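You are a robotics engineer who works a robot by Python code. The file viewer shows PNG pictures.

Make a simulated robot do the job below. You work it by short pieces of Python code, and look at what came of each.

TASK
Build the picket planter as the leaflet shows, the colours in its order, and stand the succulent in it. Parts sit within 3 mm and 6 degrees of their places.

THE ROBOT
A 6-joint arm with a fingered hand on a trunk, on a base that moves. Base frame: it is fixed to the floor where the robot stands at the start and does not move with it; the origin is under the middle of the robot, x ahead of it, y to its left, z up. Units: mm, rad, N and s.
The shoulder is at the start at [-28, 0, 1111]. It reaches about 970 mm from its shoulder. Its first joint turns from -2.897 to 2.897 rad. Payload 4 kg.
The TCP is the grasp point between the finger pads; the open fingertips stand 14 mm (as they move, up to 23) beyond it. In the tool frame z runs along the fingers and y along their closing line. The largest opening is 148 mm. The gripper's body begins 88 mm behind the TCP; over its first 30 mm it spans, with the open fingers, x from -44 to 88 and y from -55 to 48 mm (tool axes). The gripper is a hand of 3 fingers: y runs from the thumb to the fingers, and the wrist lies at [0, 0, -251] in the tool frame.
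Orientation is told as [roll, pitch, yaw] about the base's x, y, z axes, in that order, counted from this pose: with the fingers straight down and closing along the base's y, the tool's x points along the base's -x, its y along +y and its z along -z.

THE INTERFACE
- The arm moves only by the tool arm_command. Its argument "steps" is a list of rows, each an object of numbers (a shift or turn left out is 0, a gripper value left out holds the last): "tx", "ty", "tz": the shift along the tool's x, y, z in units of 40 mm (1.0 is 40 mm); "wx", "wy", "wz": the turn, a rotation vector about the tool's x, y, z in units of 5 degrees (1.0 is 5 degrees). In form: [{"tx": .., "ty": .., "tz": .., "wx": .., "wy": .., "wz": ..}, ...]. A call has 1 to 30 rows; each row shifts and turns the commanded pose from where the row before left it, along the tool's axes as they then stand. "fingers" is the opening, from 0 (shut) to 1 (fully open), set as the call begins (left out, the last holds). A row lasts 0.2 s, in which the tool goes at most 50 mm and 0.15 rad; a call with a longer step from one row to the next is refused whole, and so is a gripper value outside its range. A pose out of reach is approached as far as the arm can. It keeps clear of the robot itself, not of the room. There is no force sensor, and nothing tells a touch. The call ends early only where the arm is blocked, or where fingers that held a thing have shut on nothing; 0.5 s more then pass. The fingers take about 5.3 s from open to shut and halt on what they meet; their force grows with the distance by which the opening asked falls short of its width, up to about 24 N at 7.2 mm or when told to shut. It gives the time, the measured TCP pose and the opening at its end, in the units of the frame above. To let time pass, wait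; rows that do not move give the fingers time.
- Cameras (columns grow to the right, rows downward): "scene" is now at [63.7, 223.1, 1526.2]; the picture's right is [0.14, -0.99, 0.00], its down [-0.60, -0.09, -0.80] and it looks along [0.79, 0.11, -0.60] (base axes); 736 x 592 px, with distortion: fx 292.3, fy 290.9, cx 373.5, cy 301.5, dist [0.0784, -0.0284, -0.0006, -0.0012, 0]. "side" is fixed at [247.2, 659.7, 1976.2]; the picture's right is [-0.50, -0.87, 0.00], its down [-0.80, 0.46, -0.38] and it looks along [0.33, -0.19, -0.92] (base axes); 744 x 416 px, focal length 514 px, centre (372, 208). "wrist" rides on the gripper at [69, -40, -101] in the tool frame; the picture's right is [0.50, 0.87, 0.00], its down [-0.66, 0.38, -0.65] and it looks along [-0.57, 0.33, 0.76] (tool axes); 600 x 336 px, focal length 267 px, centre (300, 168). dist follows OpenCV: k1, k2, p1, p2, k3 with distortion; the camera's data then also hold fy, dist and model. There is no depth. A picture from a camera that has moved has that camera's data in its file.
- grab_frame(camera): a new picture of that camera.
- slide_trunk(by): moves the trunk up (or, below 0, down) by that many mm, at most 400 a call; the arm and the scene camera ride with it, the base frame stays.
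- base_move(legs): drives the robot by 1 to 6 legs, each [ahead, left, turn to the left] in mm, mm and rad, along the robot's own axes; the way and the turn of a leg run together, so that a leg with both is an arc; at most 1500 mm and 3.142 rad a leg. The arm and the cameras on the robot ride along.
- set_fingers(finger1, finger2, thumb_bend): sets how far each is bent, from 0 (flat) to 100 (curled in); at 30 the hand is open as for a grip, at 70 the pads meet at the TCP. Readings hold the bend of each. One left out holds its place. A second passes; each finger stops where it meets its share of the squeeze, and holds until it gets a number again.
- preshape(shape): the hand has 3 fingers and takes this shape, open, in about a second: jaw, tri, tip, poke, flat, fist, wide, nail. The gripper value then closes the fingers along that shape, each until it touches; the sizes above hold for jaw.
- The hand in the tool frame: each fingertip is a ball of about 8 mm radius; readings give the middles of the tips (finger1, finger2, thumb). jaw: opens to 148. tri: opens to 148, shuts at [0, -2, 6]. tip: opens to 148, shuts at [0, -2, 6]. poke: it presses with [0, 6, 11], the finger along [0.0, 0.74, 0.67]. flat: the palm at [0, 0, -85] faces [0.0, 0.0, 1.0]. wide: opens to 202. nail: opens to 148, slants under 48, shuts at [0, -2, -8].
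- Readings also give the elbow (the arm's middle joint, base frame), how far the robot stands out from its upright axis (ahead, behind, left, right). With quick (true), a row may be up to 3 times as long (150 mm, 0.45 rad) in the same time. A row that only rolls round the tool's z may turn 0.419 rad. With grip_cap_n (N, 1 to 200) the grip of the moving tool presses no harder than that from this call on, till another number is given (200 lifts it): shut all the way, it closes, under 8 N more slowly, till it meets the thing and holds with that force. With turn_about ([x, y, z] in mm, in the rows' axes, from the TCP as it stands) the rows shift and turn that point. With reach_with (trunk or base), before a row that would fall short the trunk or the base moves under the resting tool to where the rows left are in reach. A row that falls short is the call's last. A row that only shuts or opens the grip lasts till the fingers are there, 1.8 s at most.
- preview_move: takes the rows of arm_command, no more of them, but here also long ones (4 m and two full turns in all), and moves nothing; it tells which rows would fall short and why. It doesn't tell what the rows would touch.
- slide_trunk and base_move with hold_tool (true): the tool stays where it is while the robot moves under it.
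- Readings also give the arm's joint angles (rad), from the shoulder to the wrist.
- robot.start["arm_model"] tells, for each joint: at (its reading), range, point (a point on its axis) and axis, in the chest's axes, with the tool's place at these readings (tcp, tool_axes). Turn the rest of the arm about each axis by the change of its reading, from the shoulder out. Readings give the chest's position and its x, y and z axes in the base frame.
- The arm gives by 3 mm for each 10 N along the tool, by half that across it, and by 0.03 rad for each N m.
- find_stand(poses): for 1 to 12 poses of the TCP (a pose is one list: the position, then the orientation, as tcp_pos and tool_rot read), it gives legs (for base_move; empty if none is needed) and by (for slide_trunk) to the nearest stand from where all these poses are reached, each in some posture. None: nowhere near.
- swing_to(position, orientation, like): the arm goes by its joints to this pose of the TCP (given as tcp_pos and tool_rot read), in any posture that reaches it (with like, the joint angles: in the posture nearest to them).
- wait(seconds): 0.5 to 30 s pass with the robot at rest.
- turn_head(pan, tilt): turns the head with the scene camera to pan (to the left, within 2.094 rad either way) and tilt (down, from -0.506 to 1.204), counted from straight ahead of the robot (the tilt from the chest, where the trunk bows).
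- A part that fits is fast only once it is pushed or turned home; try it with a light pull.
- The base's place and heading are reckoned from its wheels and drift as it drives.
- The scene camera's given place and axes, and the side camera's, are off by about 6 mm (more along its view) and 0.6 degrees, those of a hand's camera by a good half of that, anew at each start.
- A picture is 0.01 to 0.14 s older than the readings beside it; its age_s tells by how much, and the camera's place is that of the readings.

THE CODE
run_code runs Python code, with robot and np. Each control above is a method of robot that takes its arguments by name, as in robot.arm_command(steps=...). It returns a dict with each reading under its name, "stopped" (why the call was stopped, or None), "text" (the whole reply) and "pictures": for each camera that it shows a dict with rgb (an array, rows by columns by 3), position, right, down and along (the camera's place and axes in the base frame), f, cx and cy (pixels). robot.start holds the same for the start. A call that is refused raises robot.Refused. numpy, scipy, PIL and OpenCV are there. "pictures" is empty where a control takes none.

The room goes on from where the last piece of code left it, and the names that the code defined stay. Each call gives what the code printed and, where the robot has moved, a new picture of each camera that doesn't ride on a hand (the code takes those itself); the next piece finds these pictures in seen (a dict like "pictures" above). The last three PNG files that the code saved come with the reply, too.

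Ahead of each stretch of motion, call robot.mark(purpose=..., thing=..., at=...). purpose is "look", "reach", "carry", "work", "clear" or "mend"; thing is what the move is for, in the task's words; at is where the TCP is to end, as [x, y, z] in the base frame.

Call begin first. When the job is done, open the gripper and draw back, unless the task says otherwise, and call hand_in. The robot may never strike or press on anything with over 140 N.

Request:
begin()

```text
The code runs in /workdir/runs/start0.
t: 0.0
tcp_pos: [392.9, -102.0, 1081.6]
tool_rot: [0.0, 0.0, 0.0]
finger_gap: 147.8
shape: jaw
bend: [30.0, 30.0, 30.0]
fingertips: [[70.6, 40.7, 5.6], [-71.1, 41.3, 6.5], [0.6, -81.8, 6.8]]
joint angles: [0.26, 0.065, 0.0, 1.881, 0.044, 1.056, -1.848]
elbow: [84.0, -17.4, 1470.4]
trunk travel left (down, up): [-262.0, 55.0]
robot x, y, heading: [0.5, 1.4, 0.001]
stands out: [475.0, 287.0, 330.0, 260.0]
chest position: [-56.9, -0.3, 1115.2]
chest axes: [[0.9894, 0.0, -0.1451], [0.0, 1.0, 0.0], [0.1451, 0.0, 0.9894]]
head pan, tilt: [0.143, 0.649]
at 0 s; pictures: scene, side
```

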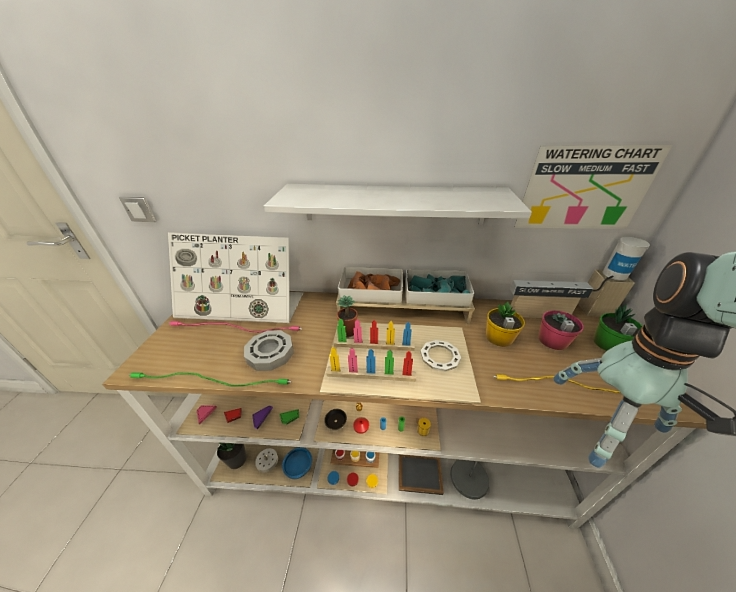

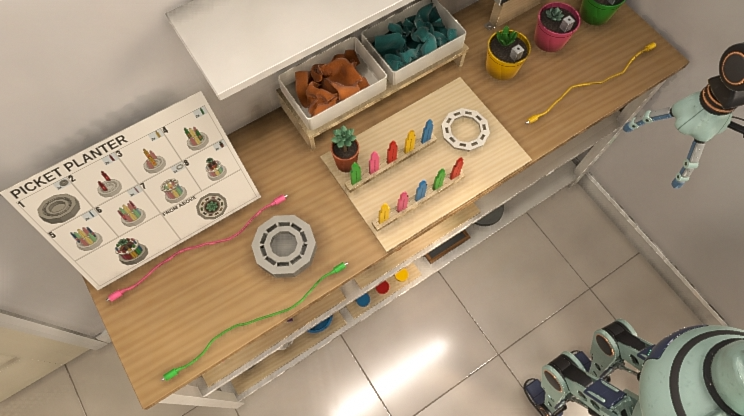

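```python
import numpy as np, cv2
from PIL import Image
print(robot.start.keys())
print({k:v for k,v in robot.start.items() if k not in('pictures',)})
for k,p in robot.start['pictures'].items():
    print(k,{a:b for a,b in p.items() if a!='rgb'})
def crop(p,box,s,name):
    im=p['rgb'] if isinstance(p,dict) else p
    x0,y0,x1,y1=box
    c=cv2.resize(im[y0:y1,x0:x1],None,fx=s,fy=s,interpolation=cv2.INTER_CUBIC)
    Image.fromarray(c).save(name)
P=robot.start['pictures']
crop(P['side'],(0,80,270,300),5,'a.png')
crop(P['scene'],(160,225,300,330),9,'b.png')
crop(P['side'],(240,70,540,290),4,'c.png')
```

```text
dict_keys(['stopped', 'text', 't', 'tcp_pos', 'tool_rot', 'finger_gap', 'shape', 'bend', 'fingertips', 'joint angles', 'elbow', 'trunk travel left (down, up)', 'robot x, y, heading', 'stands out', 'chest position', 'chest axes', 'head pan, tilt', 'pictures', 'arm_model'])
{'stopped': None, 'text': 't: 0.0\ntcp_pos: [392.9, -102.0, 1081.6]\ntool_rot: [0.0, 0.0, 0.0]\nfinger_gap: 147.8\nshape: jaw\nbend: [30.0, 30.0, 30.0]\nfingertips: [[70.6, 40.7, 5.6], [-71.1, 41.3, 6.5], [0.6, -81.8, 6.8]]\njoint angles: [0.26, 0.065, 0.0, 1.881, 0.044, 1.056, -1.848]\nelbow: [84.0, -17.4, 1470.4]\ntrunk travel left (down, up): [-262.0, 55.0]\nrobot x, y, heading: [0.5, 1.4, 0.001]\nstands out: [475.0, 287.0, 330.0, 260.0]\nchest position: [-56.9, -0.3, 1115.2]\nchest axes: [[0.9894, 0.0, -0.1451], [0.0, 1.0, 0.0], [0.1451, 0.0, 0.9894]]\nhead pan, tilt: [0.143, 0.649]', 't': 0.0, 'tcp_pos': [392.9, -102.0, 1081.6], 'tool_rot': [0.0, 0.0, 0.0], 'finger_gap': 147.8, 'shape': 'jaw', 'bend': [30.0, 30.0, 30.0], 'fingertips': [[70.6, 40.7, 5.6], [-71.1, 41.3, 6.5], [0.6, -81.8, 6.8]], 'joint angles': [0.26, 0.065, 0.0, 1.881, 0.044, 1.056, -1.848], 'elbow': [84.0, -17.4, 1470.4], 'trunk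 travel left (down, up)': [-262.0, 55.0], 'robot x, y, heading': [0.5, 1.4, 0.001], 'stands out': [475.0, 287.0, 330.0, 260.0], 'chest position': [-56.9, -0.3, 1115.2], 'chest axes': [[0.9894, 0.0, -0.1451], [0.0, 1.0, 0.0], [0.1451, 0.0, 0.9894]], 'head pan, tilt': [0.143, 0.649], 'arm_model': {'at': [0.25918, 0.0637, 0.0, 1.88199, 0.04276, 1.05523, -1.84848], 'range': [[-2.86234, 2.86234], [-1.46608, 2.05949], [0.0, 0.0], [0.03491, 2.56563], [-2.86234, 2.86234], [-2.00713, 2.00713], [-3.00197, 3.00197]], 'point': [[30.0, 0.0, -167.5], [30.0, 0.0, 0.0], [36.9, -1.8, 112.1], [89.7, -15.8, 371.2], [202.6, -45.8, 366.1], [414.0, -101.8, 280.1], [424.2, -101.8, 210.8]], 'axis': [[0.0, 0.0, -1.0], [0.2563, 0.9666, 0.0], [0.0, 0.0, 0.0], [0.2563, 0.9666, 0.0], [0.8995, -0.2385, -0.3661], [0.2712, 0.9617, 0.0398], [0.1454, 0.0, -0.9894]], 'slides': [False, False, False, False, False, False, False], 'tcp': [450.5, -101.8, 32.0], 'tool_axes': [[-0.9894, 0.0001, -0.1454], [0.0001, 1.0, 0.0], [0.1454, 0.0, -0.9894]]}}
scene {'position': array([  63.7,  223.1, 1526.2]), 'right': array([ 0.1427, -0.9898,  0.    ]), 'down': array([-0.5985, -0.0863, -0.7965]), 'along': array([ 0.7883,  0.1137, -0.6047]), 'f': 292.3, 'cx': 373.5, 'cy': 301.5, 'fy': 290.9, 'dist': array([ 0.0784, -0.0284, -0.0006, -0.0012,  0.    ]), 'model': 'radial', 'age_s': 0.027}
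wrist {'position': array([ 324.1, -141. , 1183.1]), 'right': array([-0.4991,  0.8666, -0.0009]), 'down': array([0.6557, 0.3784, 0.6534]), 'along': array([ 0.5665,  0.3255, -0.757 ]), 'f': 266.8, 'cx': 300.0, 'cy': 168.0, 'age_s': 0.025}
side {'position': array([ 247.2,  659.7, 1976.2]), 'right': array([-0.4994, -0.8664,  0.    ]), 'down': array([-0.8012,  0.4619, -0.3805]), 'along': array([ 0.3296, -0.19  , -0.9248]), 'f': 514.4, 'cx': 372.0, 'cy': 208.0, 'age_s': 0.07}
at 0 s; pictures: a.png, b.png, c.png
```

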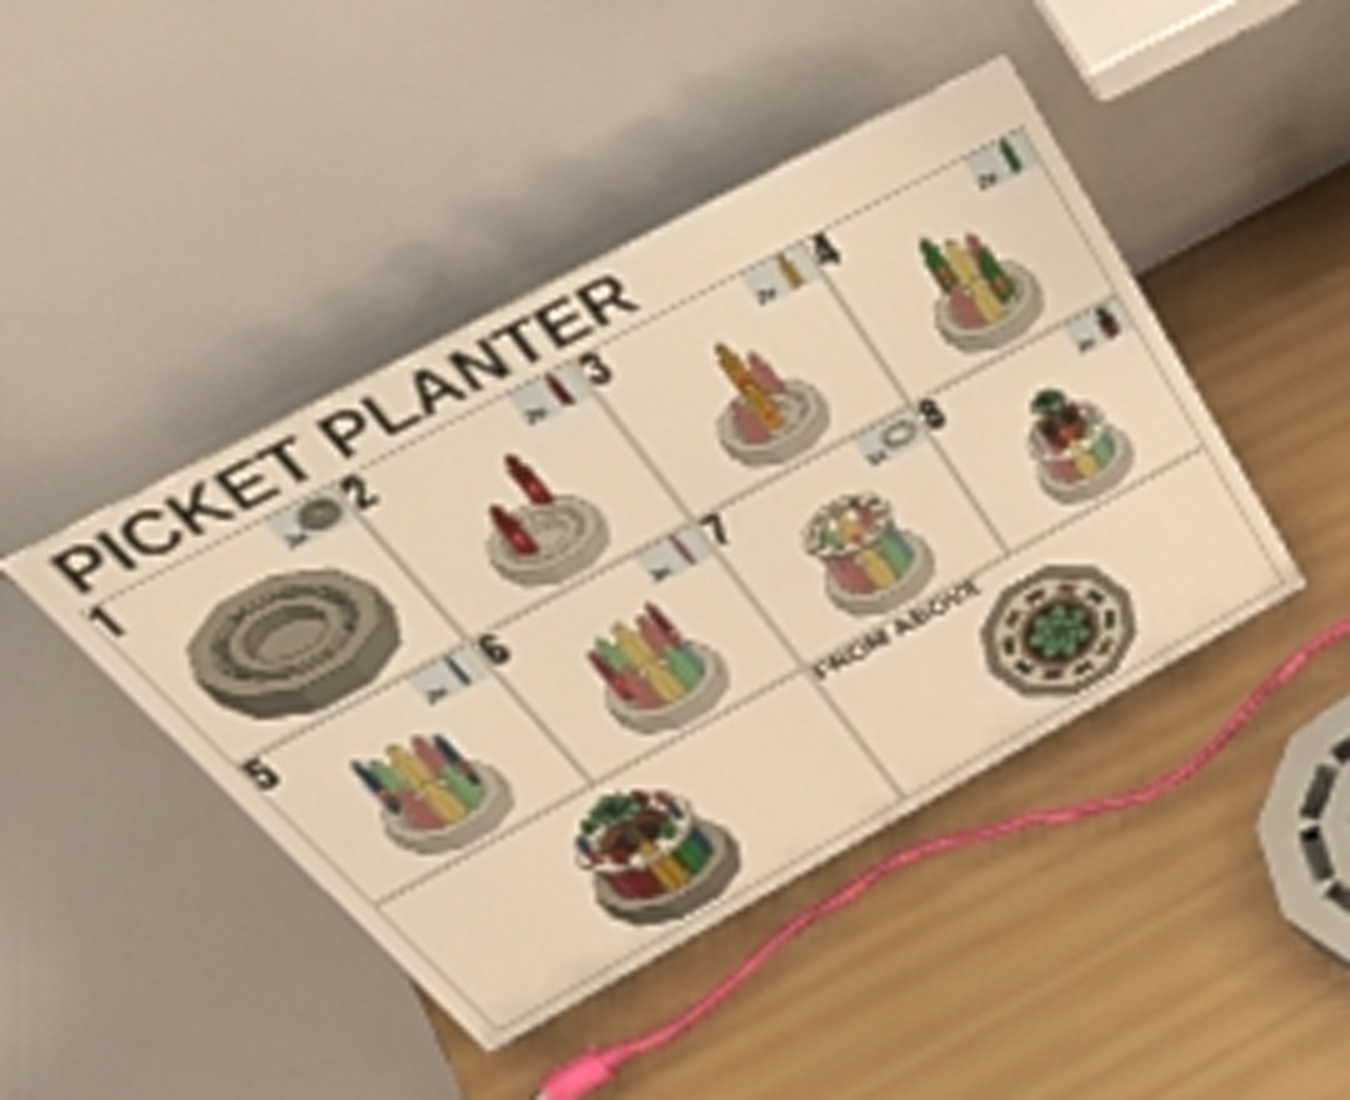

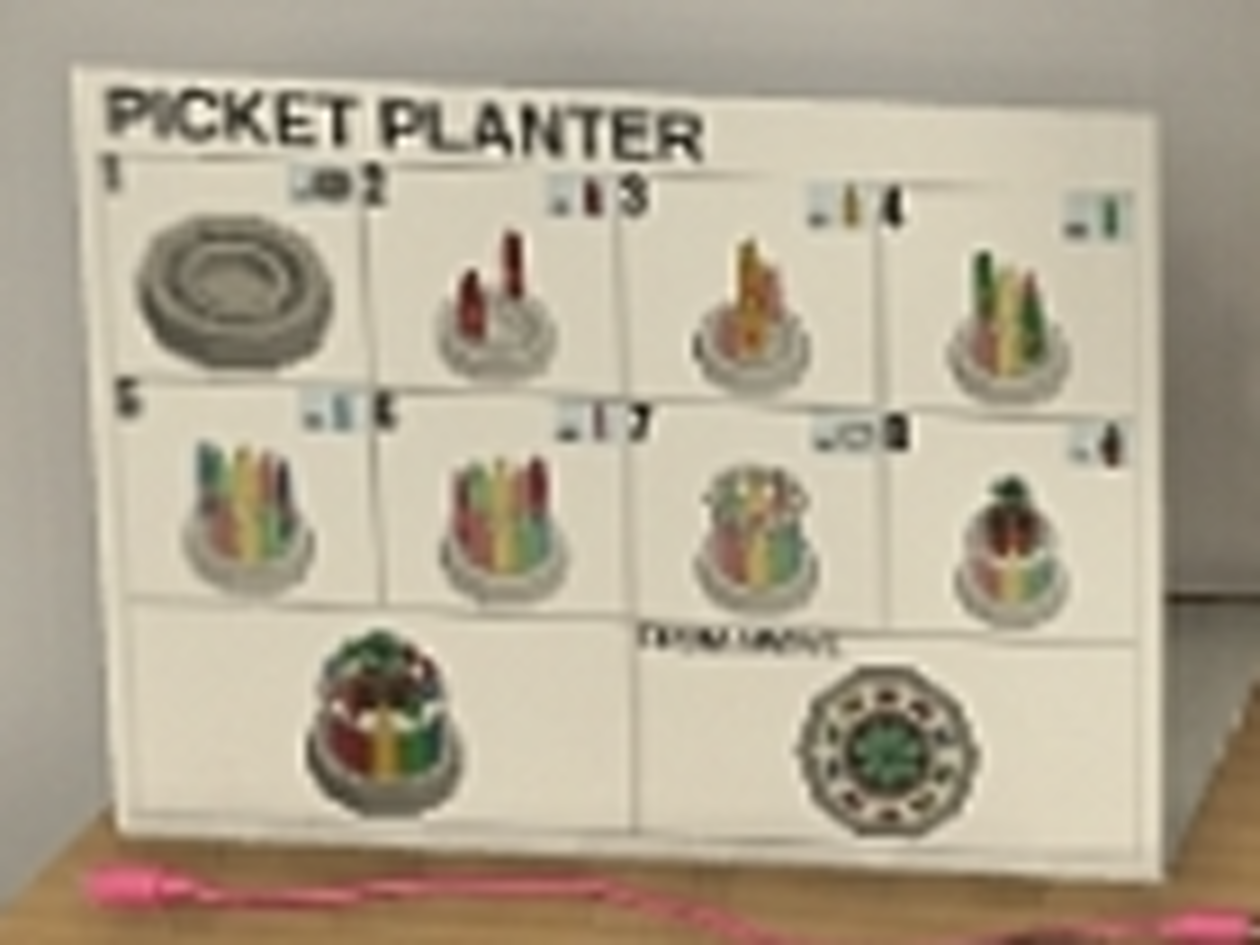

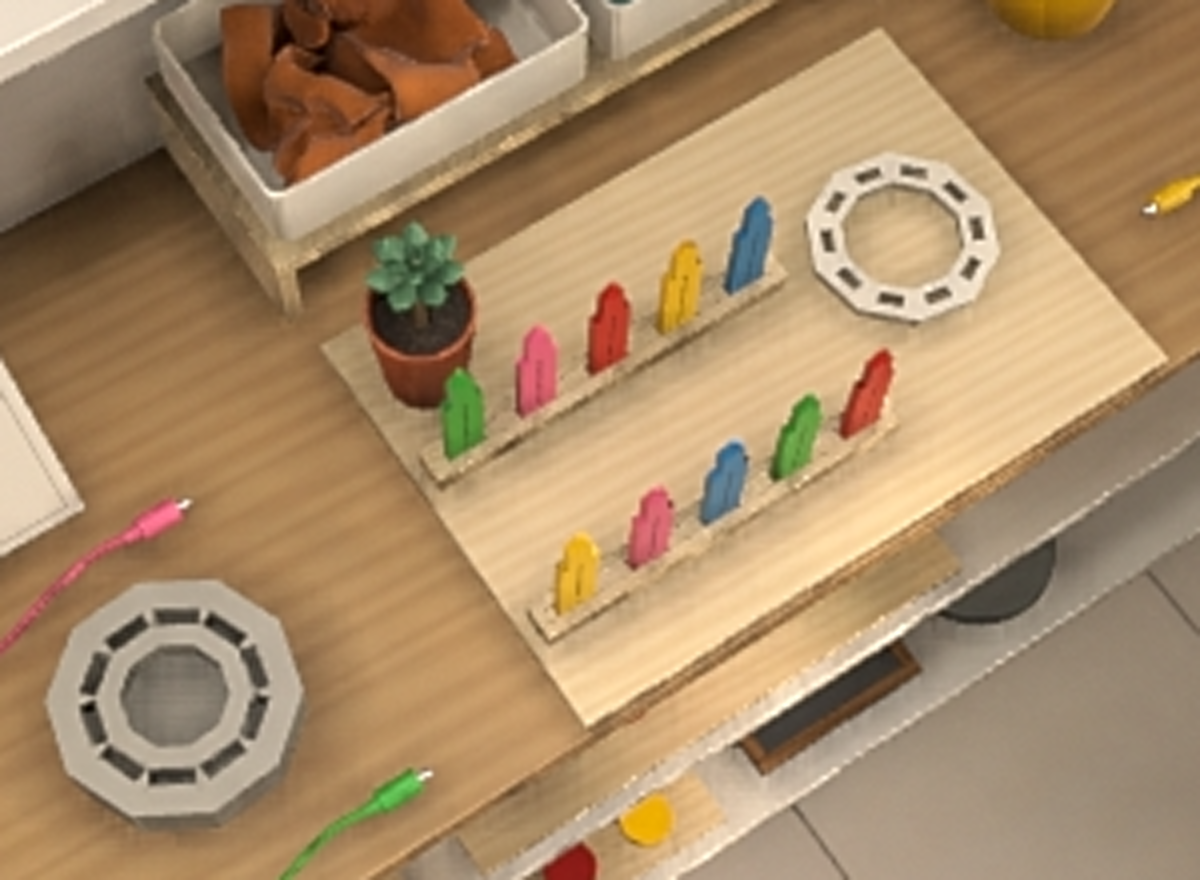

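```python
from scipy.spatial.transform import Rotation as Rot
from scipy.optimize import least_squares
def camR(p):
    R=np.array([p['right'],p['down'],p['along']],float)
    u,s,vt=np.linalg.svd(R); return u@vt
def Kd(p):
    K=np.array([[p['f'],0,p['cx']],[0,p.get('fy',p['f']),p['cy']],[0,0,1.]])
    return K,np.array(p.get('dist',np.zeros(5)),float)
def ray(p,uv):
    K,d=Kd(p)
    n=cv2.undistortPoints(np.array([[uv]],float),K,d)[0,0]
    v=camR(p).T@np.array([n[0],n[1],1.]); return v/np.linalg.norm(v)
def proj(p,X):
    X=np.atleast_2d(np.array(X,float)); K,d=Kd(p)
    c=(X-p['position'])@camR(p).T
    return cv2.projectPoints(c,np.zeros(3),np.zeros(3),K,d)[0][:,0]
def onz(p,uv,z):
    r=ray(p,uv); return p['position']+r*(z-p['position'][2])/r[2]
def tri(*obs):
    A=np.zeros((3,3));b=np.zeros(3)
    for p,uv in obs:
        r=ray(p,uv);M=np.eye(3)-np.outer(r,r);A+=M;b+=M@p['position']
    X=np.linalg.solve(A,b)
    return X,[np.round(proj(p,X)[0]-uv,1) for p,uv in obs]
np.set_printoptions(precision=2,suppress=True,linewidth=150)
crop(P['scene'],(310,280,490,410),7,'a.png')
crop(P['scene'],(230,315,310,385),12,'b.png')
crop(P['wrist'],(0,0,600,336),2,'c.png')
```

```text
at 0 s; pictures: a.png, b.png, c.png
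```

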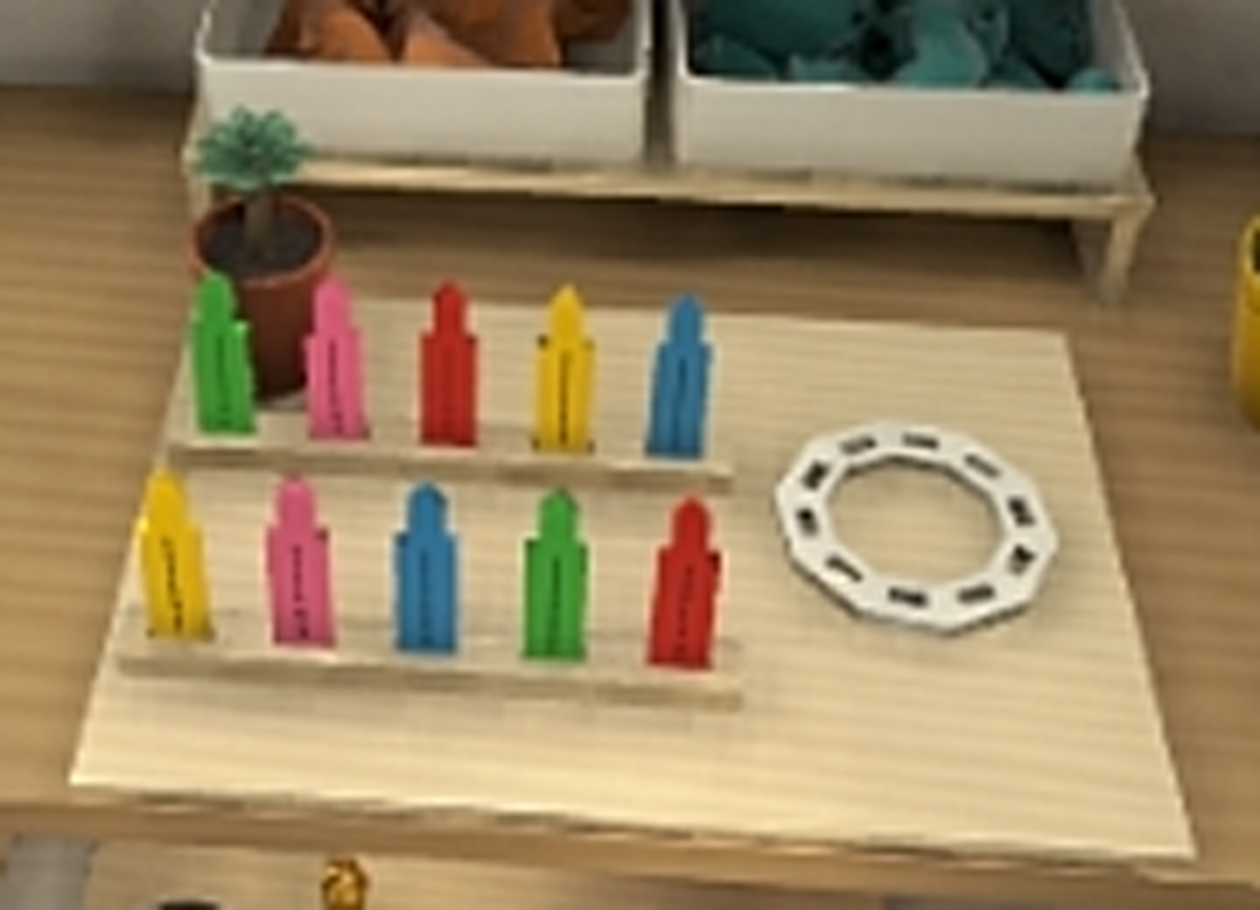

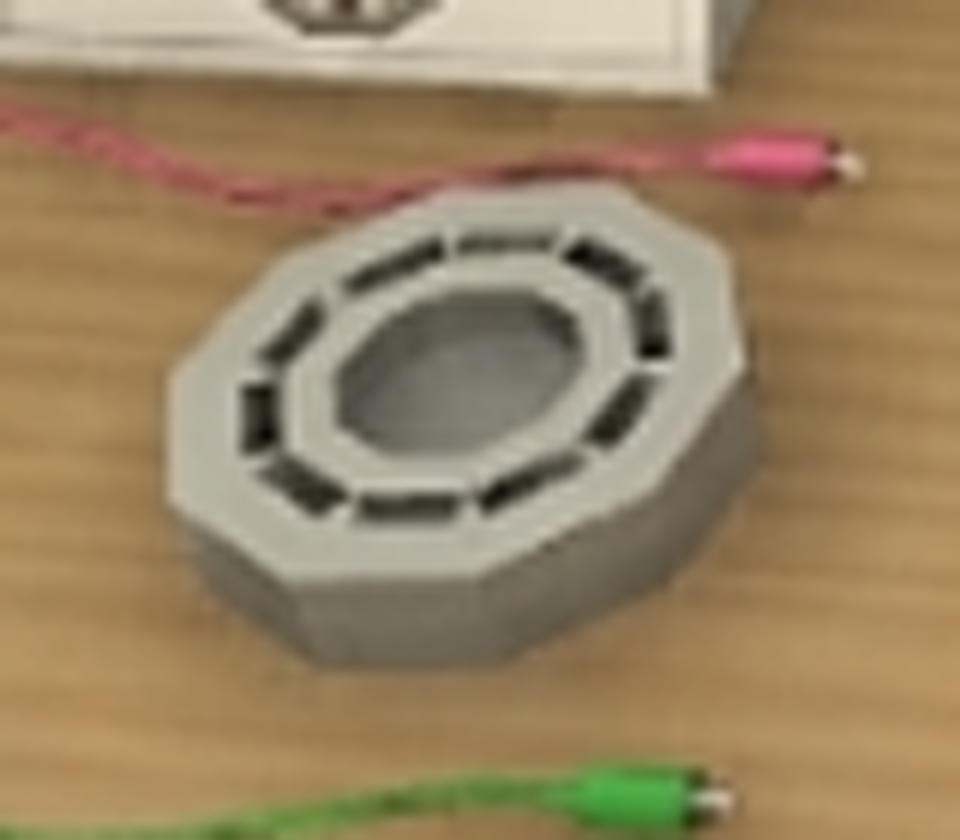

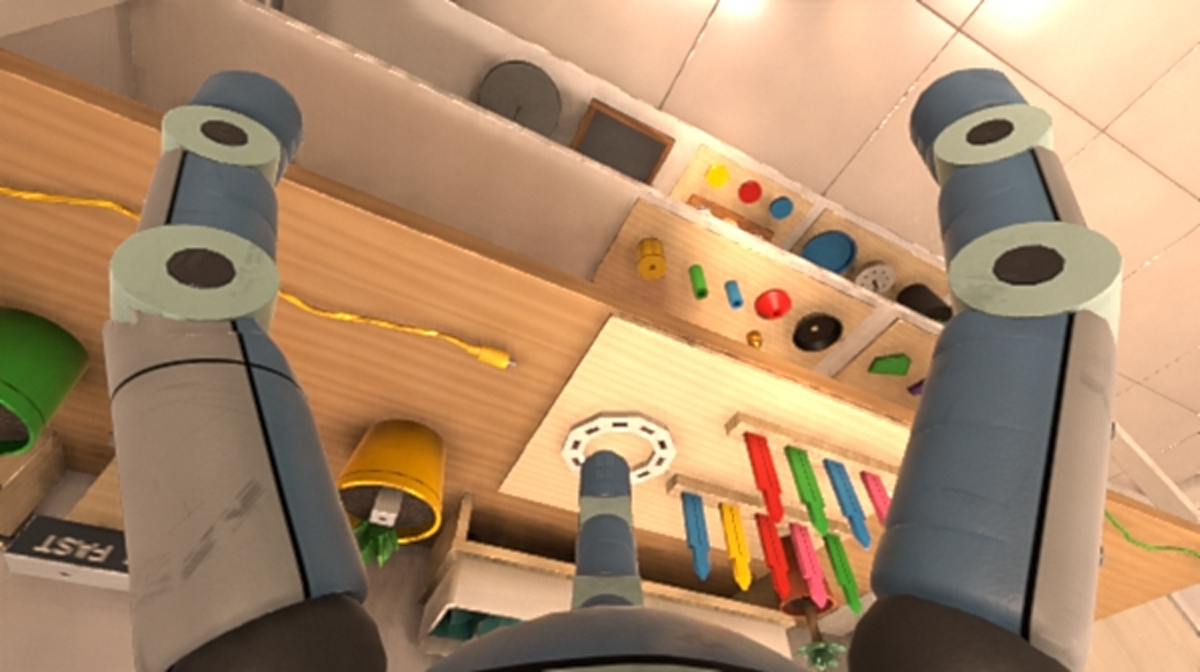

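```python
def cs(u,v,x0,y0,s): return np.array([x0+(u+.5)/s-.5,y0+(v+.5)/s-.5])
sc=lambda u,v:(P['scene'],cs(u,v,310,280,7))
sd=lambda u,v:(P['side'],cs(u,v,240,70,4))
wr=lambda u,v:(P['wrist'],cs(u,v,0,0,2))
sb=lambda u,v:(P['scene'],cs(u,v,230,315,12))
pts={
'boardNR':[sc(1195,857),sd(1166,358),wr(612,316)],
'boardFR':[sc(1064,335),sd(882,30),wr(499,490)],
'boardNL':[sc(70,780),sd(588,724)],
'f_yellow':[sc(163,470),sd(581,535)],
'f_pink':[sc(295,476),sd(659,489)],
'f_blue':[sc(427,483),sd(736,441),wr(866,546)],
'f_green':[sc(560,488),sd(811,396),wr(824,534)],
'f_red':[sc(692,495),sd(886,351),wr(779,521)],
'b_green':[sc(214,272),sd(460,370),wr(858,612)],
'b_pink':[sc(332,277),sd(539,326),wr(822,607)],
'b_red':[sc(450,281),sd(614,284),wr(785,599)],
'b_yellow':[sc(568,286),sd(689,241),wr(745,590)],
'b_blue':[sc(688,292),sd(762,198),wr(703,580)],
'ring':[sc(916,522),sd(903,235),wr(619,452)],
'base':[sb(457,378),sd(175,697)],
'plant':[sc(252,135),sd(415,258),wr(822,657)],
'potrim':[sc(262,238),sd(421,312)],
}
for k,o in pts.items():
    print(k,*tri(*o), tri(*o[:2])[0])
```

```text
boardNR [570.47   8.76 825.79] [array([-1.1,  0.5]), array([0.9, 0.4]), array([-1.6,  1.4])] [574.72   5.65 821.05]
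boardFR [867.28  27.69 825.32] [array([-0.5,  0.7]), array([-0. ,  0.9]), array([-1.7,  1.7])] [869.34  26.25 826.61]
boardNL [548.16 446.61 818.81] [array([ 0.1, -0.1]), array([-0. ,  0.2])] [548.16 446.61 818.81]
f_yellow [613.67 415.91 934.18] [array([ 0.1, -0.1]), array([-0. ,  0.2])] [613.67 415.91 934.18]
f_pink [616.35 363.88 934.76] [array([-0.1,  0.1]), array([ 0.1, -0.2])] [616.35 363.88 934.76]
f_blue [617.22 312.12 934.32] [array([-0.4,  0.9]), array([0.3, 1.1]), array([-1.7,  2.2])] [619.63 311.55 935.32]
f_green [620.04 260.44 935.4 ] [array([-0.5,  1.2]), array([0.4, 0.8]), array([-1.7,  2.3])] [622.15 259.92 937.01]
f_red [622.62 208.76 936.39] [array([-0.3,  1.3]), array([0.1, 0.8]), array([-1.6,  2.5])] [623.75 208.66 939.54]
b_green [731.87 425.13 932.77] [array([-0.4,  0.8]), array([0.3, 2. ]), array([-2. ,  2.5])] [735.53 424.12 933.84]
b_pink [734.11 372.18 935.57] [array([-0.3,  0.5]), array([0.2, 1.4]), array([-1.5,  1.8])] [736.96 371.31 935.82]
b_red [736.68 320.55 936.77] [array([-0.5,  0.7]), array([0.3, 0.9]), array([-1.4,  1.7])] [739.16 319.67 937.18]
b_yellow [739.62 268.48 937.55] [array([-0.4,  0.7]), array([0.1, 0.8]), array([-1.2,  1.7])] [740.98 267.86 939.12]
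b_blue [742.78 216.41 937.92] [array([-0.3,  0.7]), array([0. , 0.8]), array([-1.3,  1.7])] [744.05 215.78 939.61]
ring [723.38 107.34 832.59] [array([-0.7,  0.3]), array([0.5, 1.1]), array([-1.7,  1.3])] [728.35 104.57 828.76]
base [674.22 650.55 843.31] [array([ 0.4, -0.4]), array([-0.1,  0.7])] [674.22 650.55 843.31]
plant [793.68 419.59 962.68] [array([-0.2,  1.1]), array([-0.1,  1.7]), array([-1.7,  2.8])] [795.09 418.58 966.47]
potrim [795.21 417.87 904.57] [array([-0.,  0.]), array([ 0. , -0.1])] [795.21 417.87 904.57]
at 0 s; pictures: none, as the robot has not moved
```

```python
S=lambda u,v:(P['scene'],np.array([u,v],float)); D=lambda u,v:(P['side'],np.array([u,v],float))
print('shelf FL top',tri(S(265,206),D(219,94)))
print('shelf BL top',tri(S(287,184),D(167,14)))
print('table NL',tri(S(104,385),D(143,408)))
print('leaflet',tri(S(289,322),D(260,197)),tri(S(288,237),D(200,91)),tri(S(168,232),D(0,192)),tri(S(173,317),D(97,290)))
print('riser FL',tri(sc(186,157),sd(287,262)),'bin',tri(sc(200,62),sd(280,195)))
print('foot',onz(P['side'],(525,385),30),'knee',onz(P['side'],(560,360),450),onz(P['side'],(605,330),450))
h=np.pi/2
poses=[[620,416,915,0,0,-h],[624,209,915,0,0,-h],[744,216,1040,0,0,-h],[735,424,1040,0,0,-h],[726,105,828,0,0,-h],[726,105,980,0,0,-h],[795,418,1080,0,0,-h],[795,418,900,0,0,-h],[722,650,915,0,0,-h],[674,700,1040,0,0,0],[674,650,1100,0,0,-h],[700,690,915,0,0,-3]]
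print(robot.find_stand(poses=poses))
```

```text
shelf FL top (array([ 817.78,  629.92, 1244.18]), [array([ 0.2, -0.1]), array([-0.1,  0.3])])
shelf BL top (array([1020.14,  643.8 , 1247.01]), [array([ 0.6, -0.5]), array([-0.4,  1.3])])
table NL (array([ 509.05, 1073.91,  795.61]), [array([ 1.2, -0.8]), array([-0.1,  1.5])])
leaflet (array([824.75, 645.48, 813.79]), [array([ 0., -0.]), array([-0.,  0.])]) (array([ 969.77,  654.5 , 1083.1 ]), [array([ 0.2, -0.1]), array([-0.1,  0.3])]) (array([ 945.93, 1075.37, 1080.69]), [array([ 0.9, -0.5]), array([-0.4,  1.8])]) (array([ 798.75, 1070.68,  811.89]), [array([ 0.7, -0.5]), array([-0.2,  1.2])])
riser FL (array([868.18, 471.49, 894.78]), [array([ 0.6, -0.5]), array([-0.4,  1.1])]) bin (array([880.56, 463.4 , 946.11]), [array([ 0.6, -0.5]), array([-0.4,  1.1])])
foot [ 72.79 127.35  30.  ] knee [115.29 115.03 450.  ] [116.97 -51.33 450.  ]
{'stopped': None, 'text': 'legs: [[225.0, 375.0, 0.0]]\nby: 0.0', 'legs': [[225.0, 375.0, 0.0]], 'by': 0.0, 'pictures': {}}
at 0 s; pictures: scene, side
```

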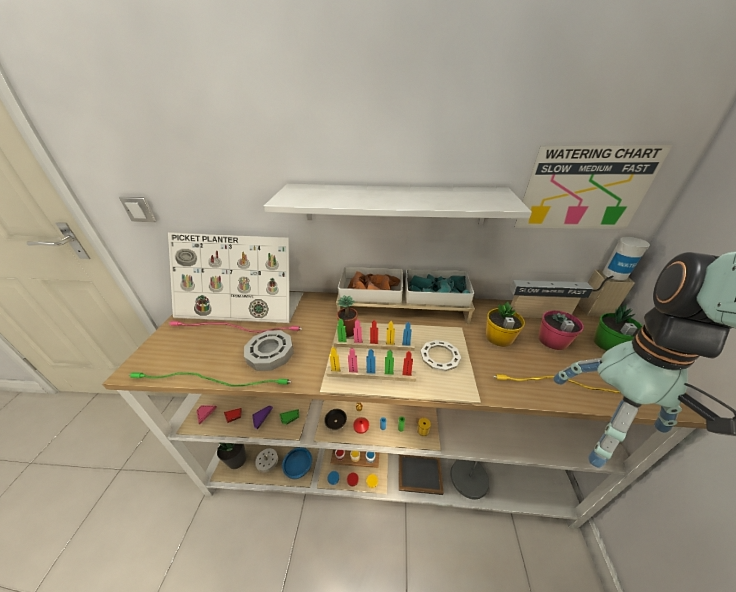

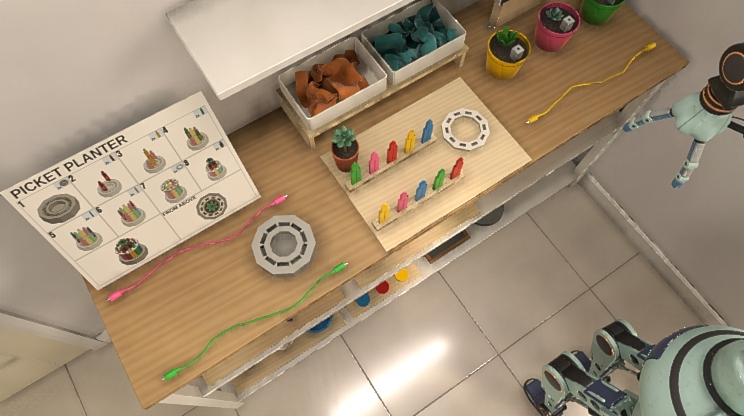

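```python
robot.mark(purpose="reach",thing="red picket",at=[613,273,1082])
r=robot.base_move(legs=[[220,375,0]])
print(r['text'])
W=[]
def wshot(tag=''):
    g=robot.grab_frame(camera='wrist'); p=g['pictures']['wrist']
    p['tag']=tag; p['rd']={k:v for k,v in g.items() if k not in('pictures','text')}
    W.append(p); return p
p=wshot('arrive'); print(p['rd'])
crop(p,(0,0,600,336),2,'c.png')
```

```text
t: 3.7
tcp_pos: [615.0, 281.6, 1080.6]
tool_rot: [-0.002, 0.0, 0.0]
finger_gap: 147.8
shape: jaw
bend: [30.0, 30.0, 30.0]
fingertips: [[70.6, 40.7, 5.6], [-71.1, 41.3, 6.5], [0.6, -81.8, 6.8]]
joint angles: [0.258, 0.065, 0.0, 1.881, 0.042, 1.056, -1.848]
elbow: [308.3, 365.7, 1469.7]
trunk travel left (down, up): [-262.0, 55.0]
robot x, y, heading: [221.2, 380.3, -0.001]
stands out: [476.0, 286.0, 332.0, 260.0]
chest position: [164.9, 384.3, 1115.0]
chest axes: [[0.9893, 0.0006, -0.1456], [-0.0007, 1.0, -0.0012], [0.1456, 0.0013, 0.9893]]
head pan, tilt: [0.143, 0.649]
{'stopped': None, 'taken': ''}
at 4 s; pictures: scene, side, c.png
```

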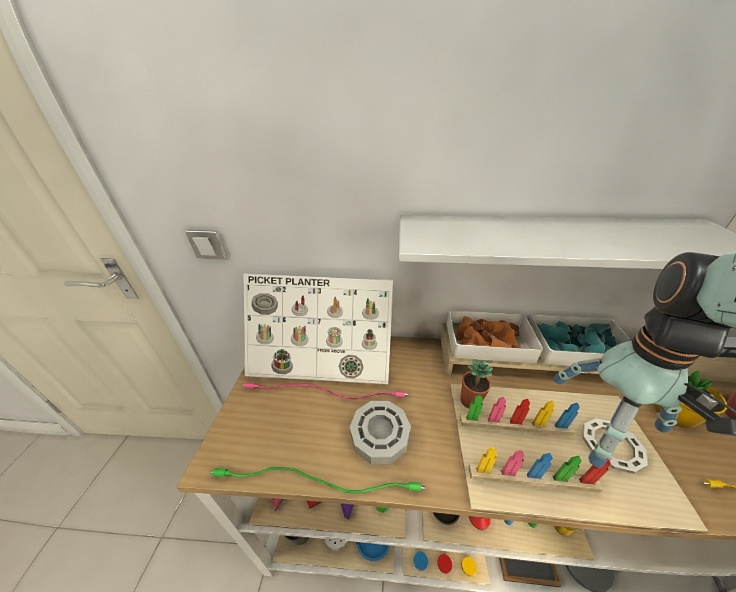

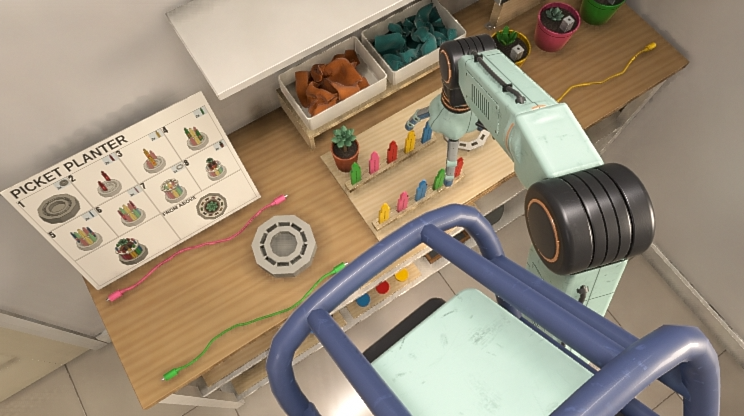

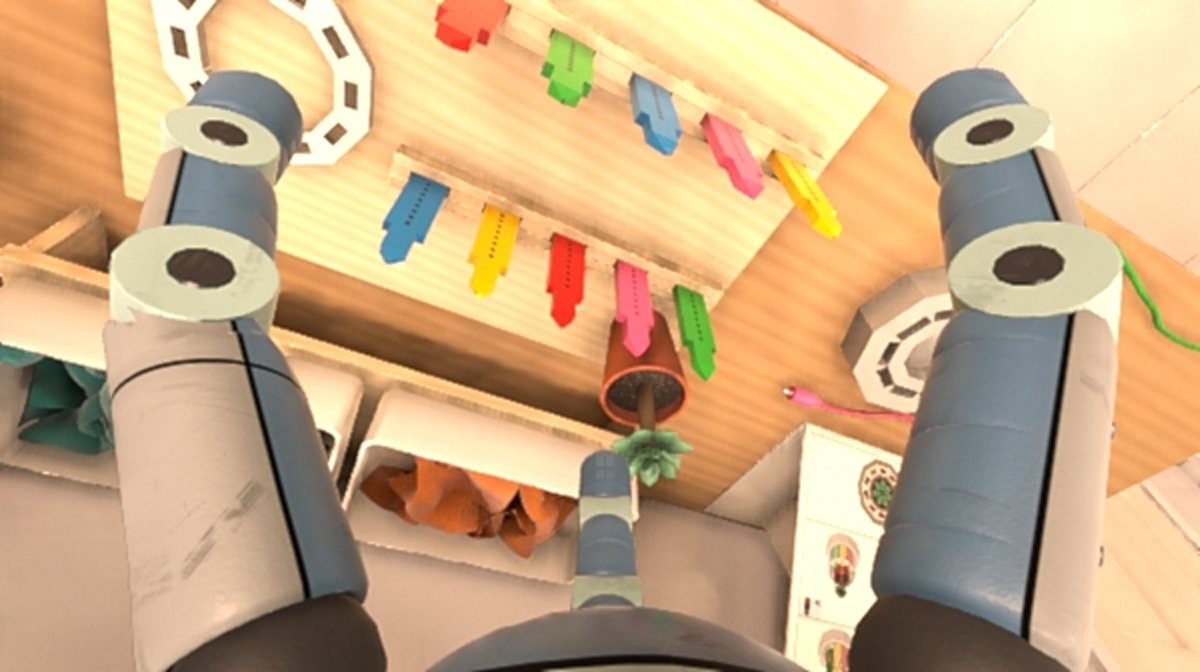

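```python
last=r; W[0]['rd']=r
P1=dict(seen)
fr=[robot.grab_frame(camera='scene')['pictures']['scene']['rgb'].astype(float) for i in range(6)]
print([np.abs(f-fr[0]).mean() for f in fr])
avg=np.mean(fr,0).astype(np.uint8)
crop(avg,(240,270,400,390),9,'a.png')
crop(W[0],(60,0,440,260),4,'b.png')
crop(avg,(340,350,660,500),4,'c.png')
```

```text
[np.float64(0.0), np.float64(0.8212106467880924), np.float64(0.821704857030944), np.float64(0.8205603701527615), np.float64(0.8200347936251469), np.float64(0.8224063907657657)]
at 4 s; pictures: a.png, b.png, c.png
```

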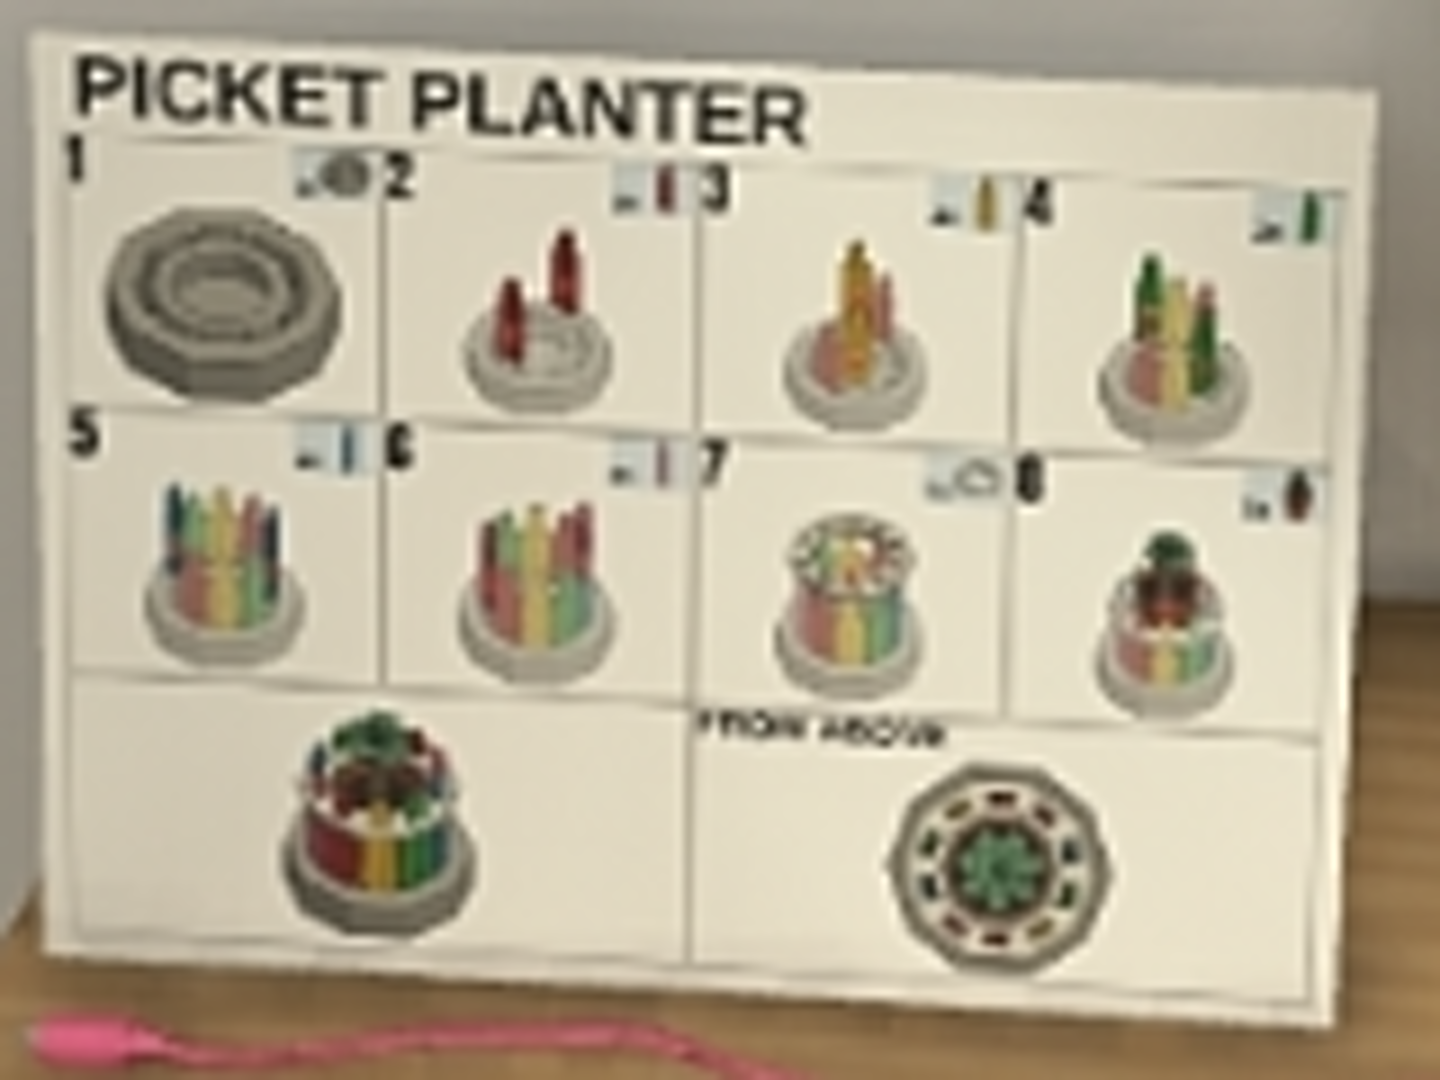

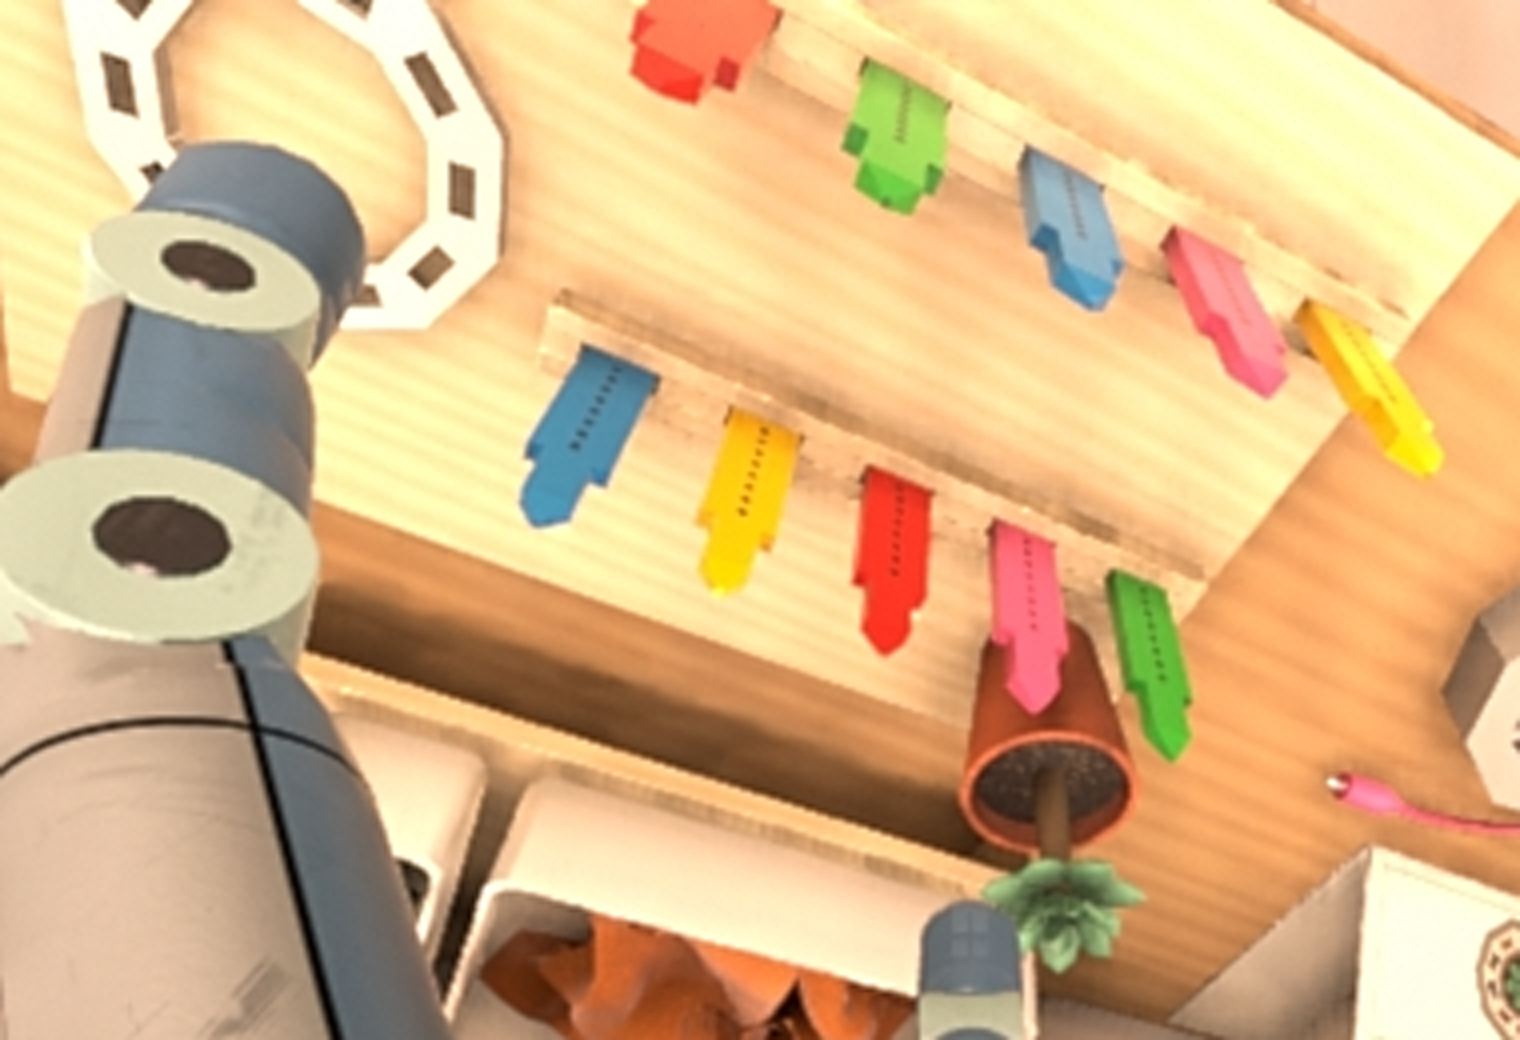

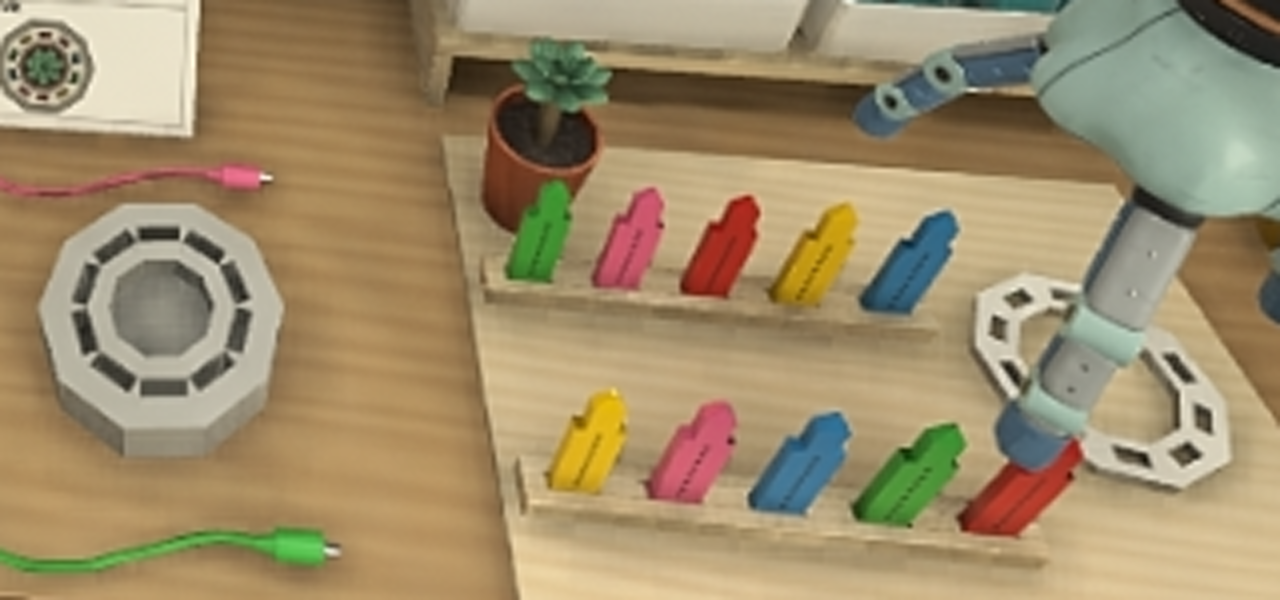

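```python
R0=np.diag([-1.,1,-1])
def Rrpy(rpy): return Rot.from_euler('xyz',rpy).as_matrix()@R0
def rpyR(R): return Rot.from_matrix(R@R0).as_euler('xyz')
def Ryaw(y): return Rrpy([0,0,y])
rad=np.radians; deg=np.degrees
class C: pass
C.p=np.array(last['tcp_pos'],float); C.e=np.array([0,0,0.])   # commanded pose (position, rpy unwrapped)
def rows_from(ps,es):
    rows=[];p=C.p;R=Rrpy(C.e)
    for q,e in zip(ps,es):
        R2=Rrpy(e);t=R.T@(q-p)/40;w=deg(Rot.from_matrix(R.T@R2).as_rotvec())/5
        rows.append(dict(tx=float(t[0]),ty=float(t[1]),tz=float(t[2]),wx=float(w[0]),wy=float(w[1]),wz=float(w[2])));p=q;R=R2
    return rows
LOG=[]
def run(ps,es,quiet=False,**kw):
    global last
    ps=[np.array(q,float) for q in ps];es=[np.array(e,float) for e in es]
    r=robot.arm_command(steps=rows_from(ps,es),**kw); last=r
    C.p=ps[-1].copy();C.e=es[-1].copy()
    de=deg(Rot.from_matrix(Rrpy(r['tool_rot'])@Rrpy(C.e).T).as_rotvec())
    LOG.append((C.p.copy(),C.e.copy(),{k:v for k,v in r.items() if k!='pictures'}))
    if not quiet or r['stopped']: print('t',r['t'],'tcp',r['tcp_pos'],'err',np.array(r['tcp_pos'])-C.p,'rot err deg',de,'gap',r['finger_gap'],'stopped',r['stopped'])
    return r
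def ease(n,a=0.25):
    t=np.linspace(0,1,1001);v=np.minimum(1,np.minimum(t,1-t)/a+0.15);s=np.cumsum(v);s=(s-s[0])/(s[-1]-s[0])
    return np.interp(np.arange(1,n+1)/n,t,s)
def line(p,e=None,v=40,w=0.14,a=0.25):
    p=np.array(p,float);e=C.e if e is None else np.array(e,float)
    for n in range(1,31):
        s=ease(n,a);m=np.diff(np.r_[0,s]).max()
        if m*np.linalg.norm(p-C.p)<=v and m*np.linalg.norm(e-C.e)<=w: break
    return [C.p+(p-C.p)*k for k in s],[C.e+(e-C.e)*k for k in s]
def wshot(tag=''):
    p=robot.grab_frame(camera='wrist')['pictures']['wrist']
    p['tag']=tag; p['rd']={k:v for k,v in last.items() if k not in('pictures','text')}; p['cmd']=(C.p.copy(),C.e.copy())
    W.append(p); return p
ps,es=line([738,320,990],[0,0,rad(-87.2)])
print(len(ps),robot.preview_move(steps=rows_from(ps,es))['text'])
robot.mark(purpose="reach",thing="red picket",at=[738,320,990])
r=run(ps,es,fingers=0.27); print(r['text'], r['pictures'].keys())
p=wshot('above red1'); crop(p,(0,0,600,336),2.5,'c.png')
```

```text
14 every row is in reach
fingertips at the last pose, as now bent (base frame): [[775.0, 392.0, 985.0], [782.0, 250.0, 985.0], [656.0, 315.0, 985.0]]
t 6.9 tcp [737.9, 319.7, 990.1] err [-0.1 -0.3  0.1] rot err deg [-0.    0.06 -0.  ] gap 39.3 stopped None
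t: 6.9
tcp_pos: [737.9, 319.7, 990.1]
tool_rot: [-0.001, 0.0, -1.522]
finger_gap: 39.3
shape: jaw
bend: [59.0, 59.0, 59.0]
fingertips: [[24.3, 13.8, 5.7], [-24.7, 14.2, 6.9], [0.6, -28.3, 6.1]]
joint angles: [0.12, 0.442, 0.0, 1.574, 0.021, 0.983, -0.178]
elbow: [434.0, 358.6, 1400.7]
joints allow a turn about the tool's z of: [3.142, -2.793]
trunk travel left (down, up): [-262.0, 55.0]
robot x, y, heading: [221.0, 379.8, -0.001]
stands out: [564.0, 287.0, 330.0, 260.0]
chest position: [163.4, 381.6, 1114.9]
chest axes: [[0.9894, 0.0008, -0.1451], [-0.0008, 1.0, 0.0], [0.1451, 0.0001, 0.9894]]
head pan, tilt: [0.143, 0.649] dict_keys([])
at 7 s; pictures: scene, side, c.png
```

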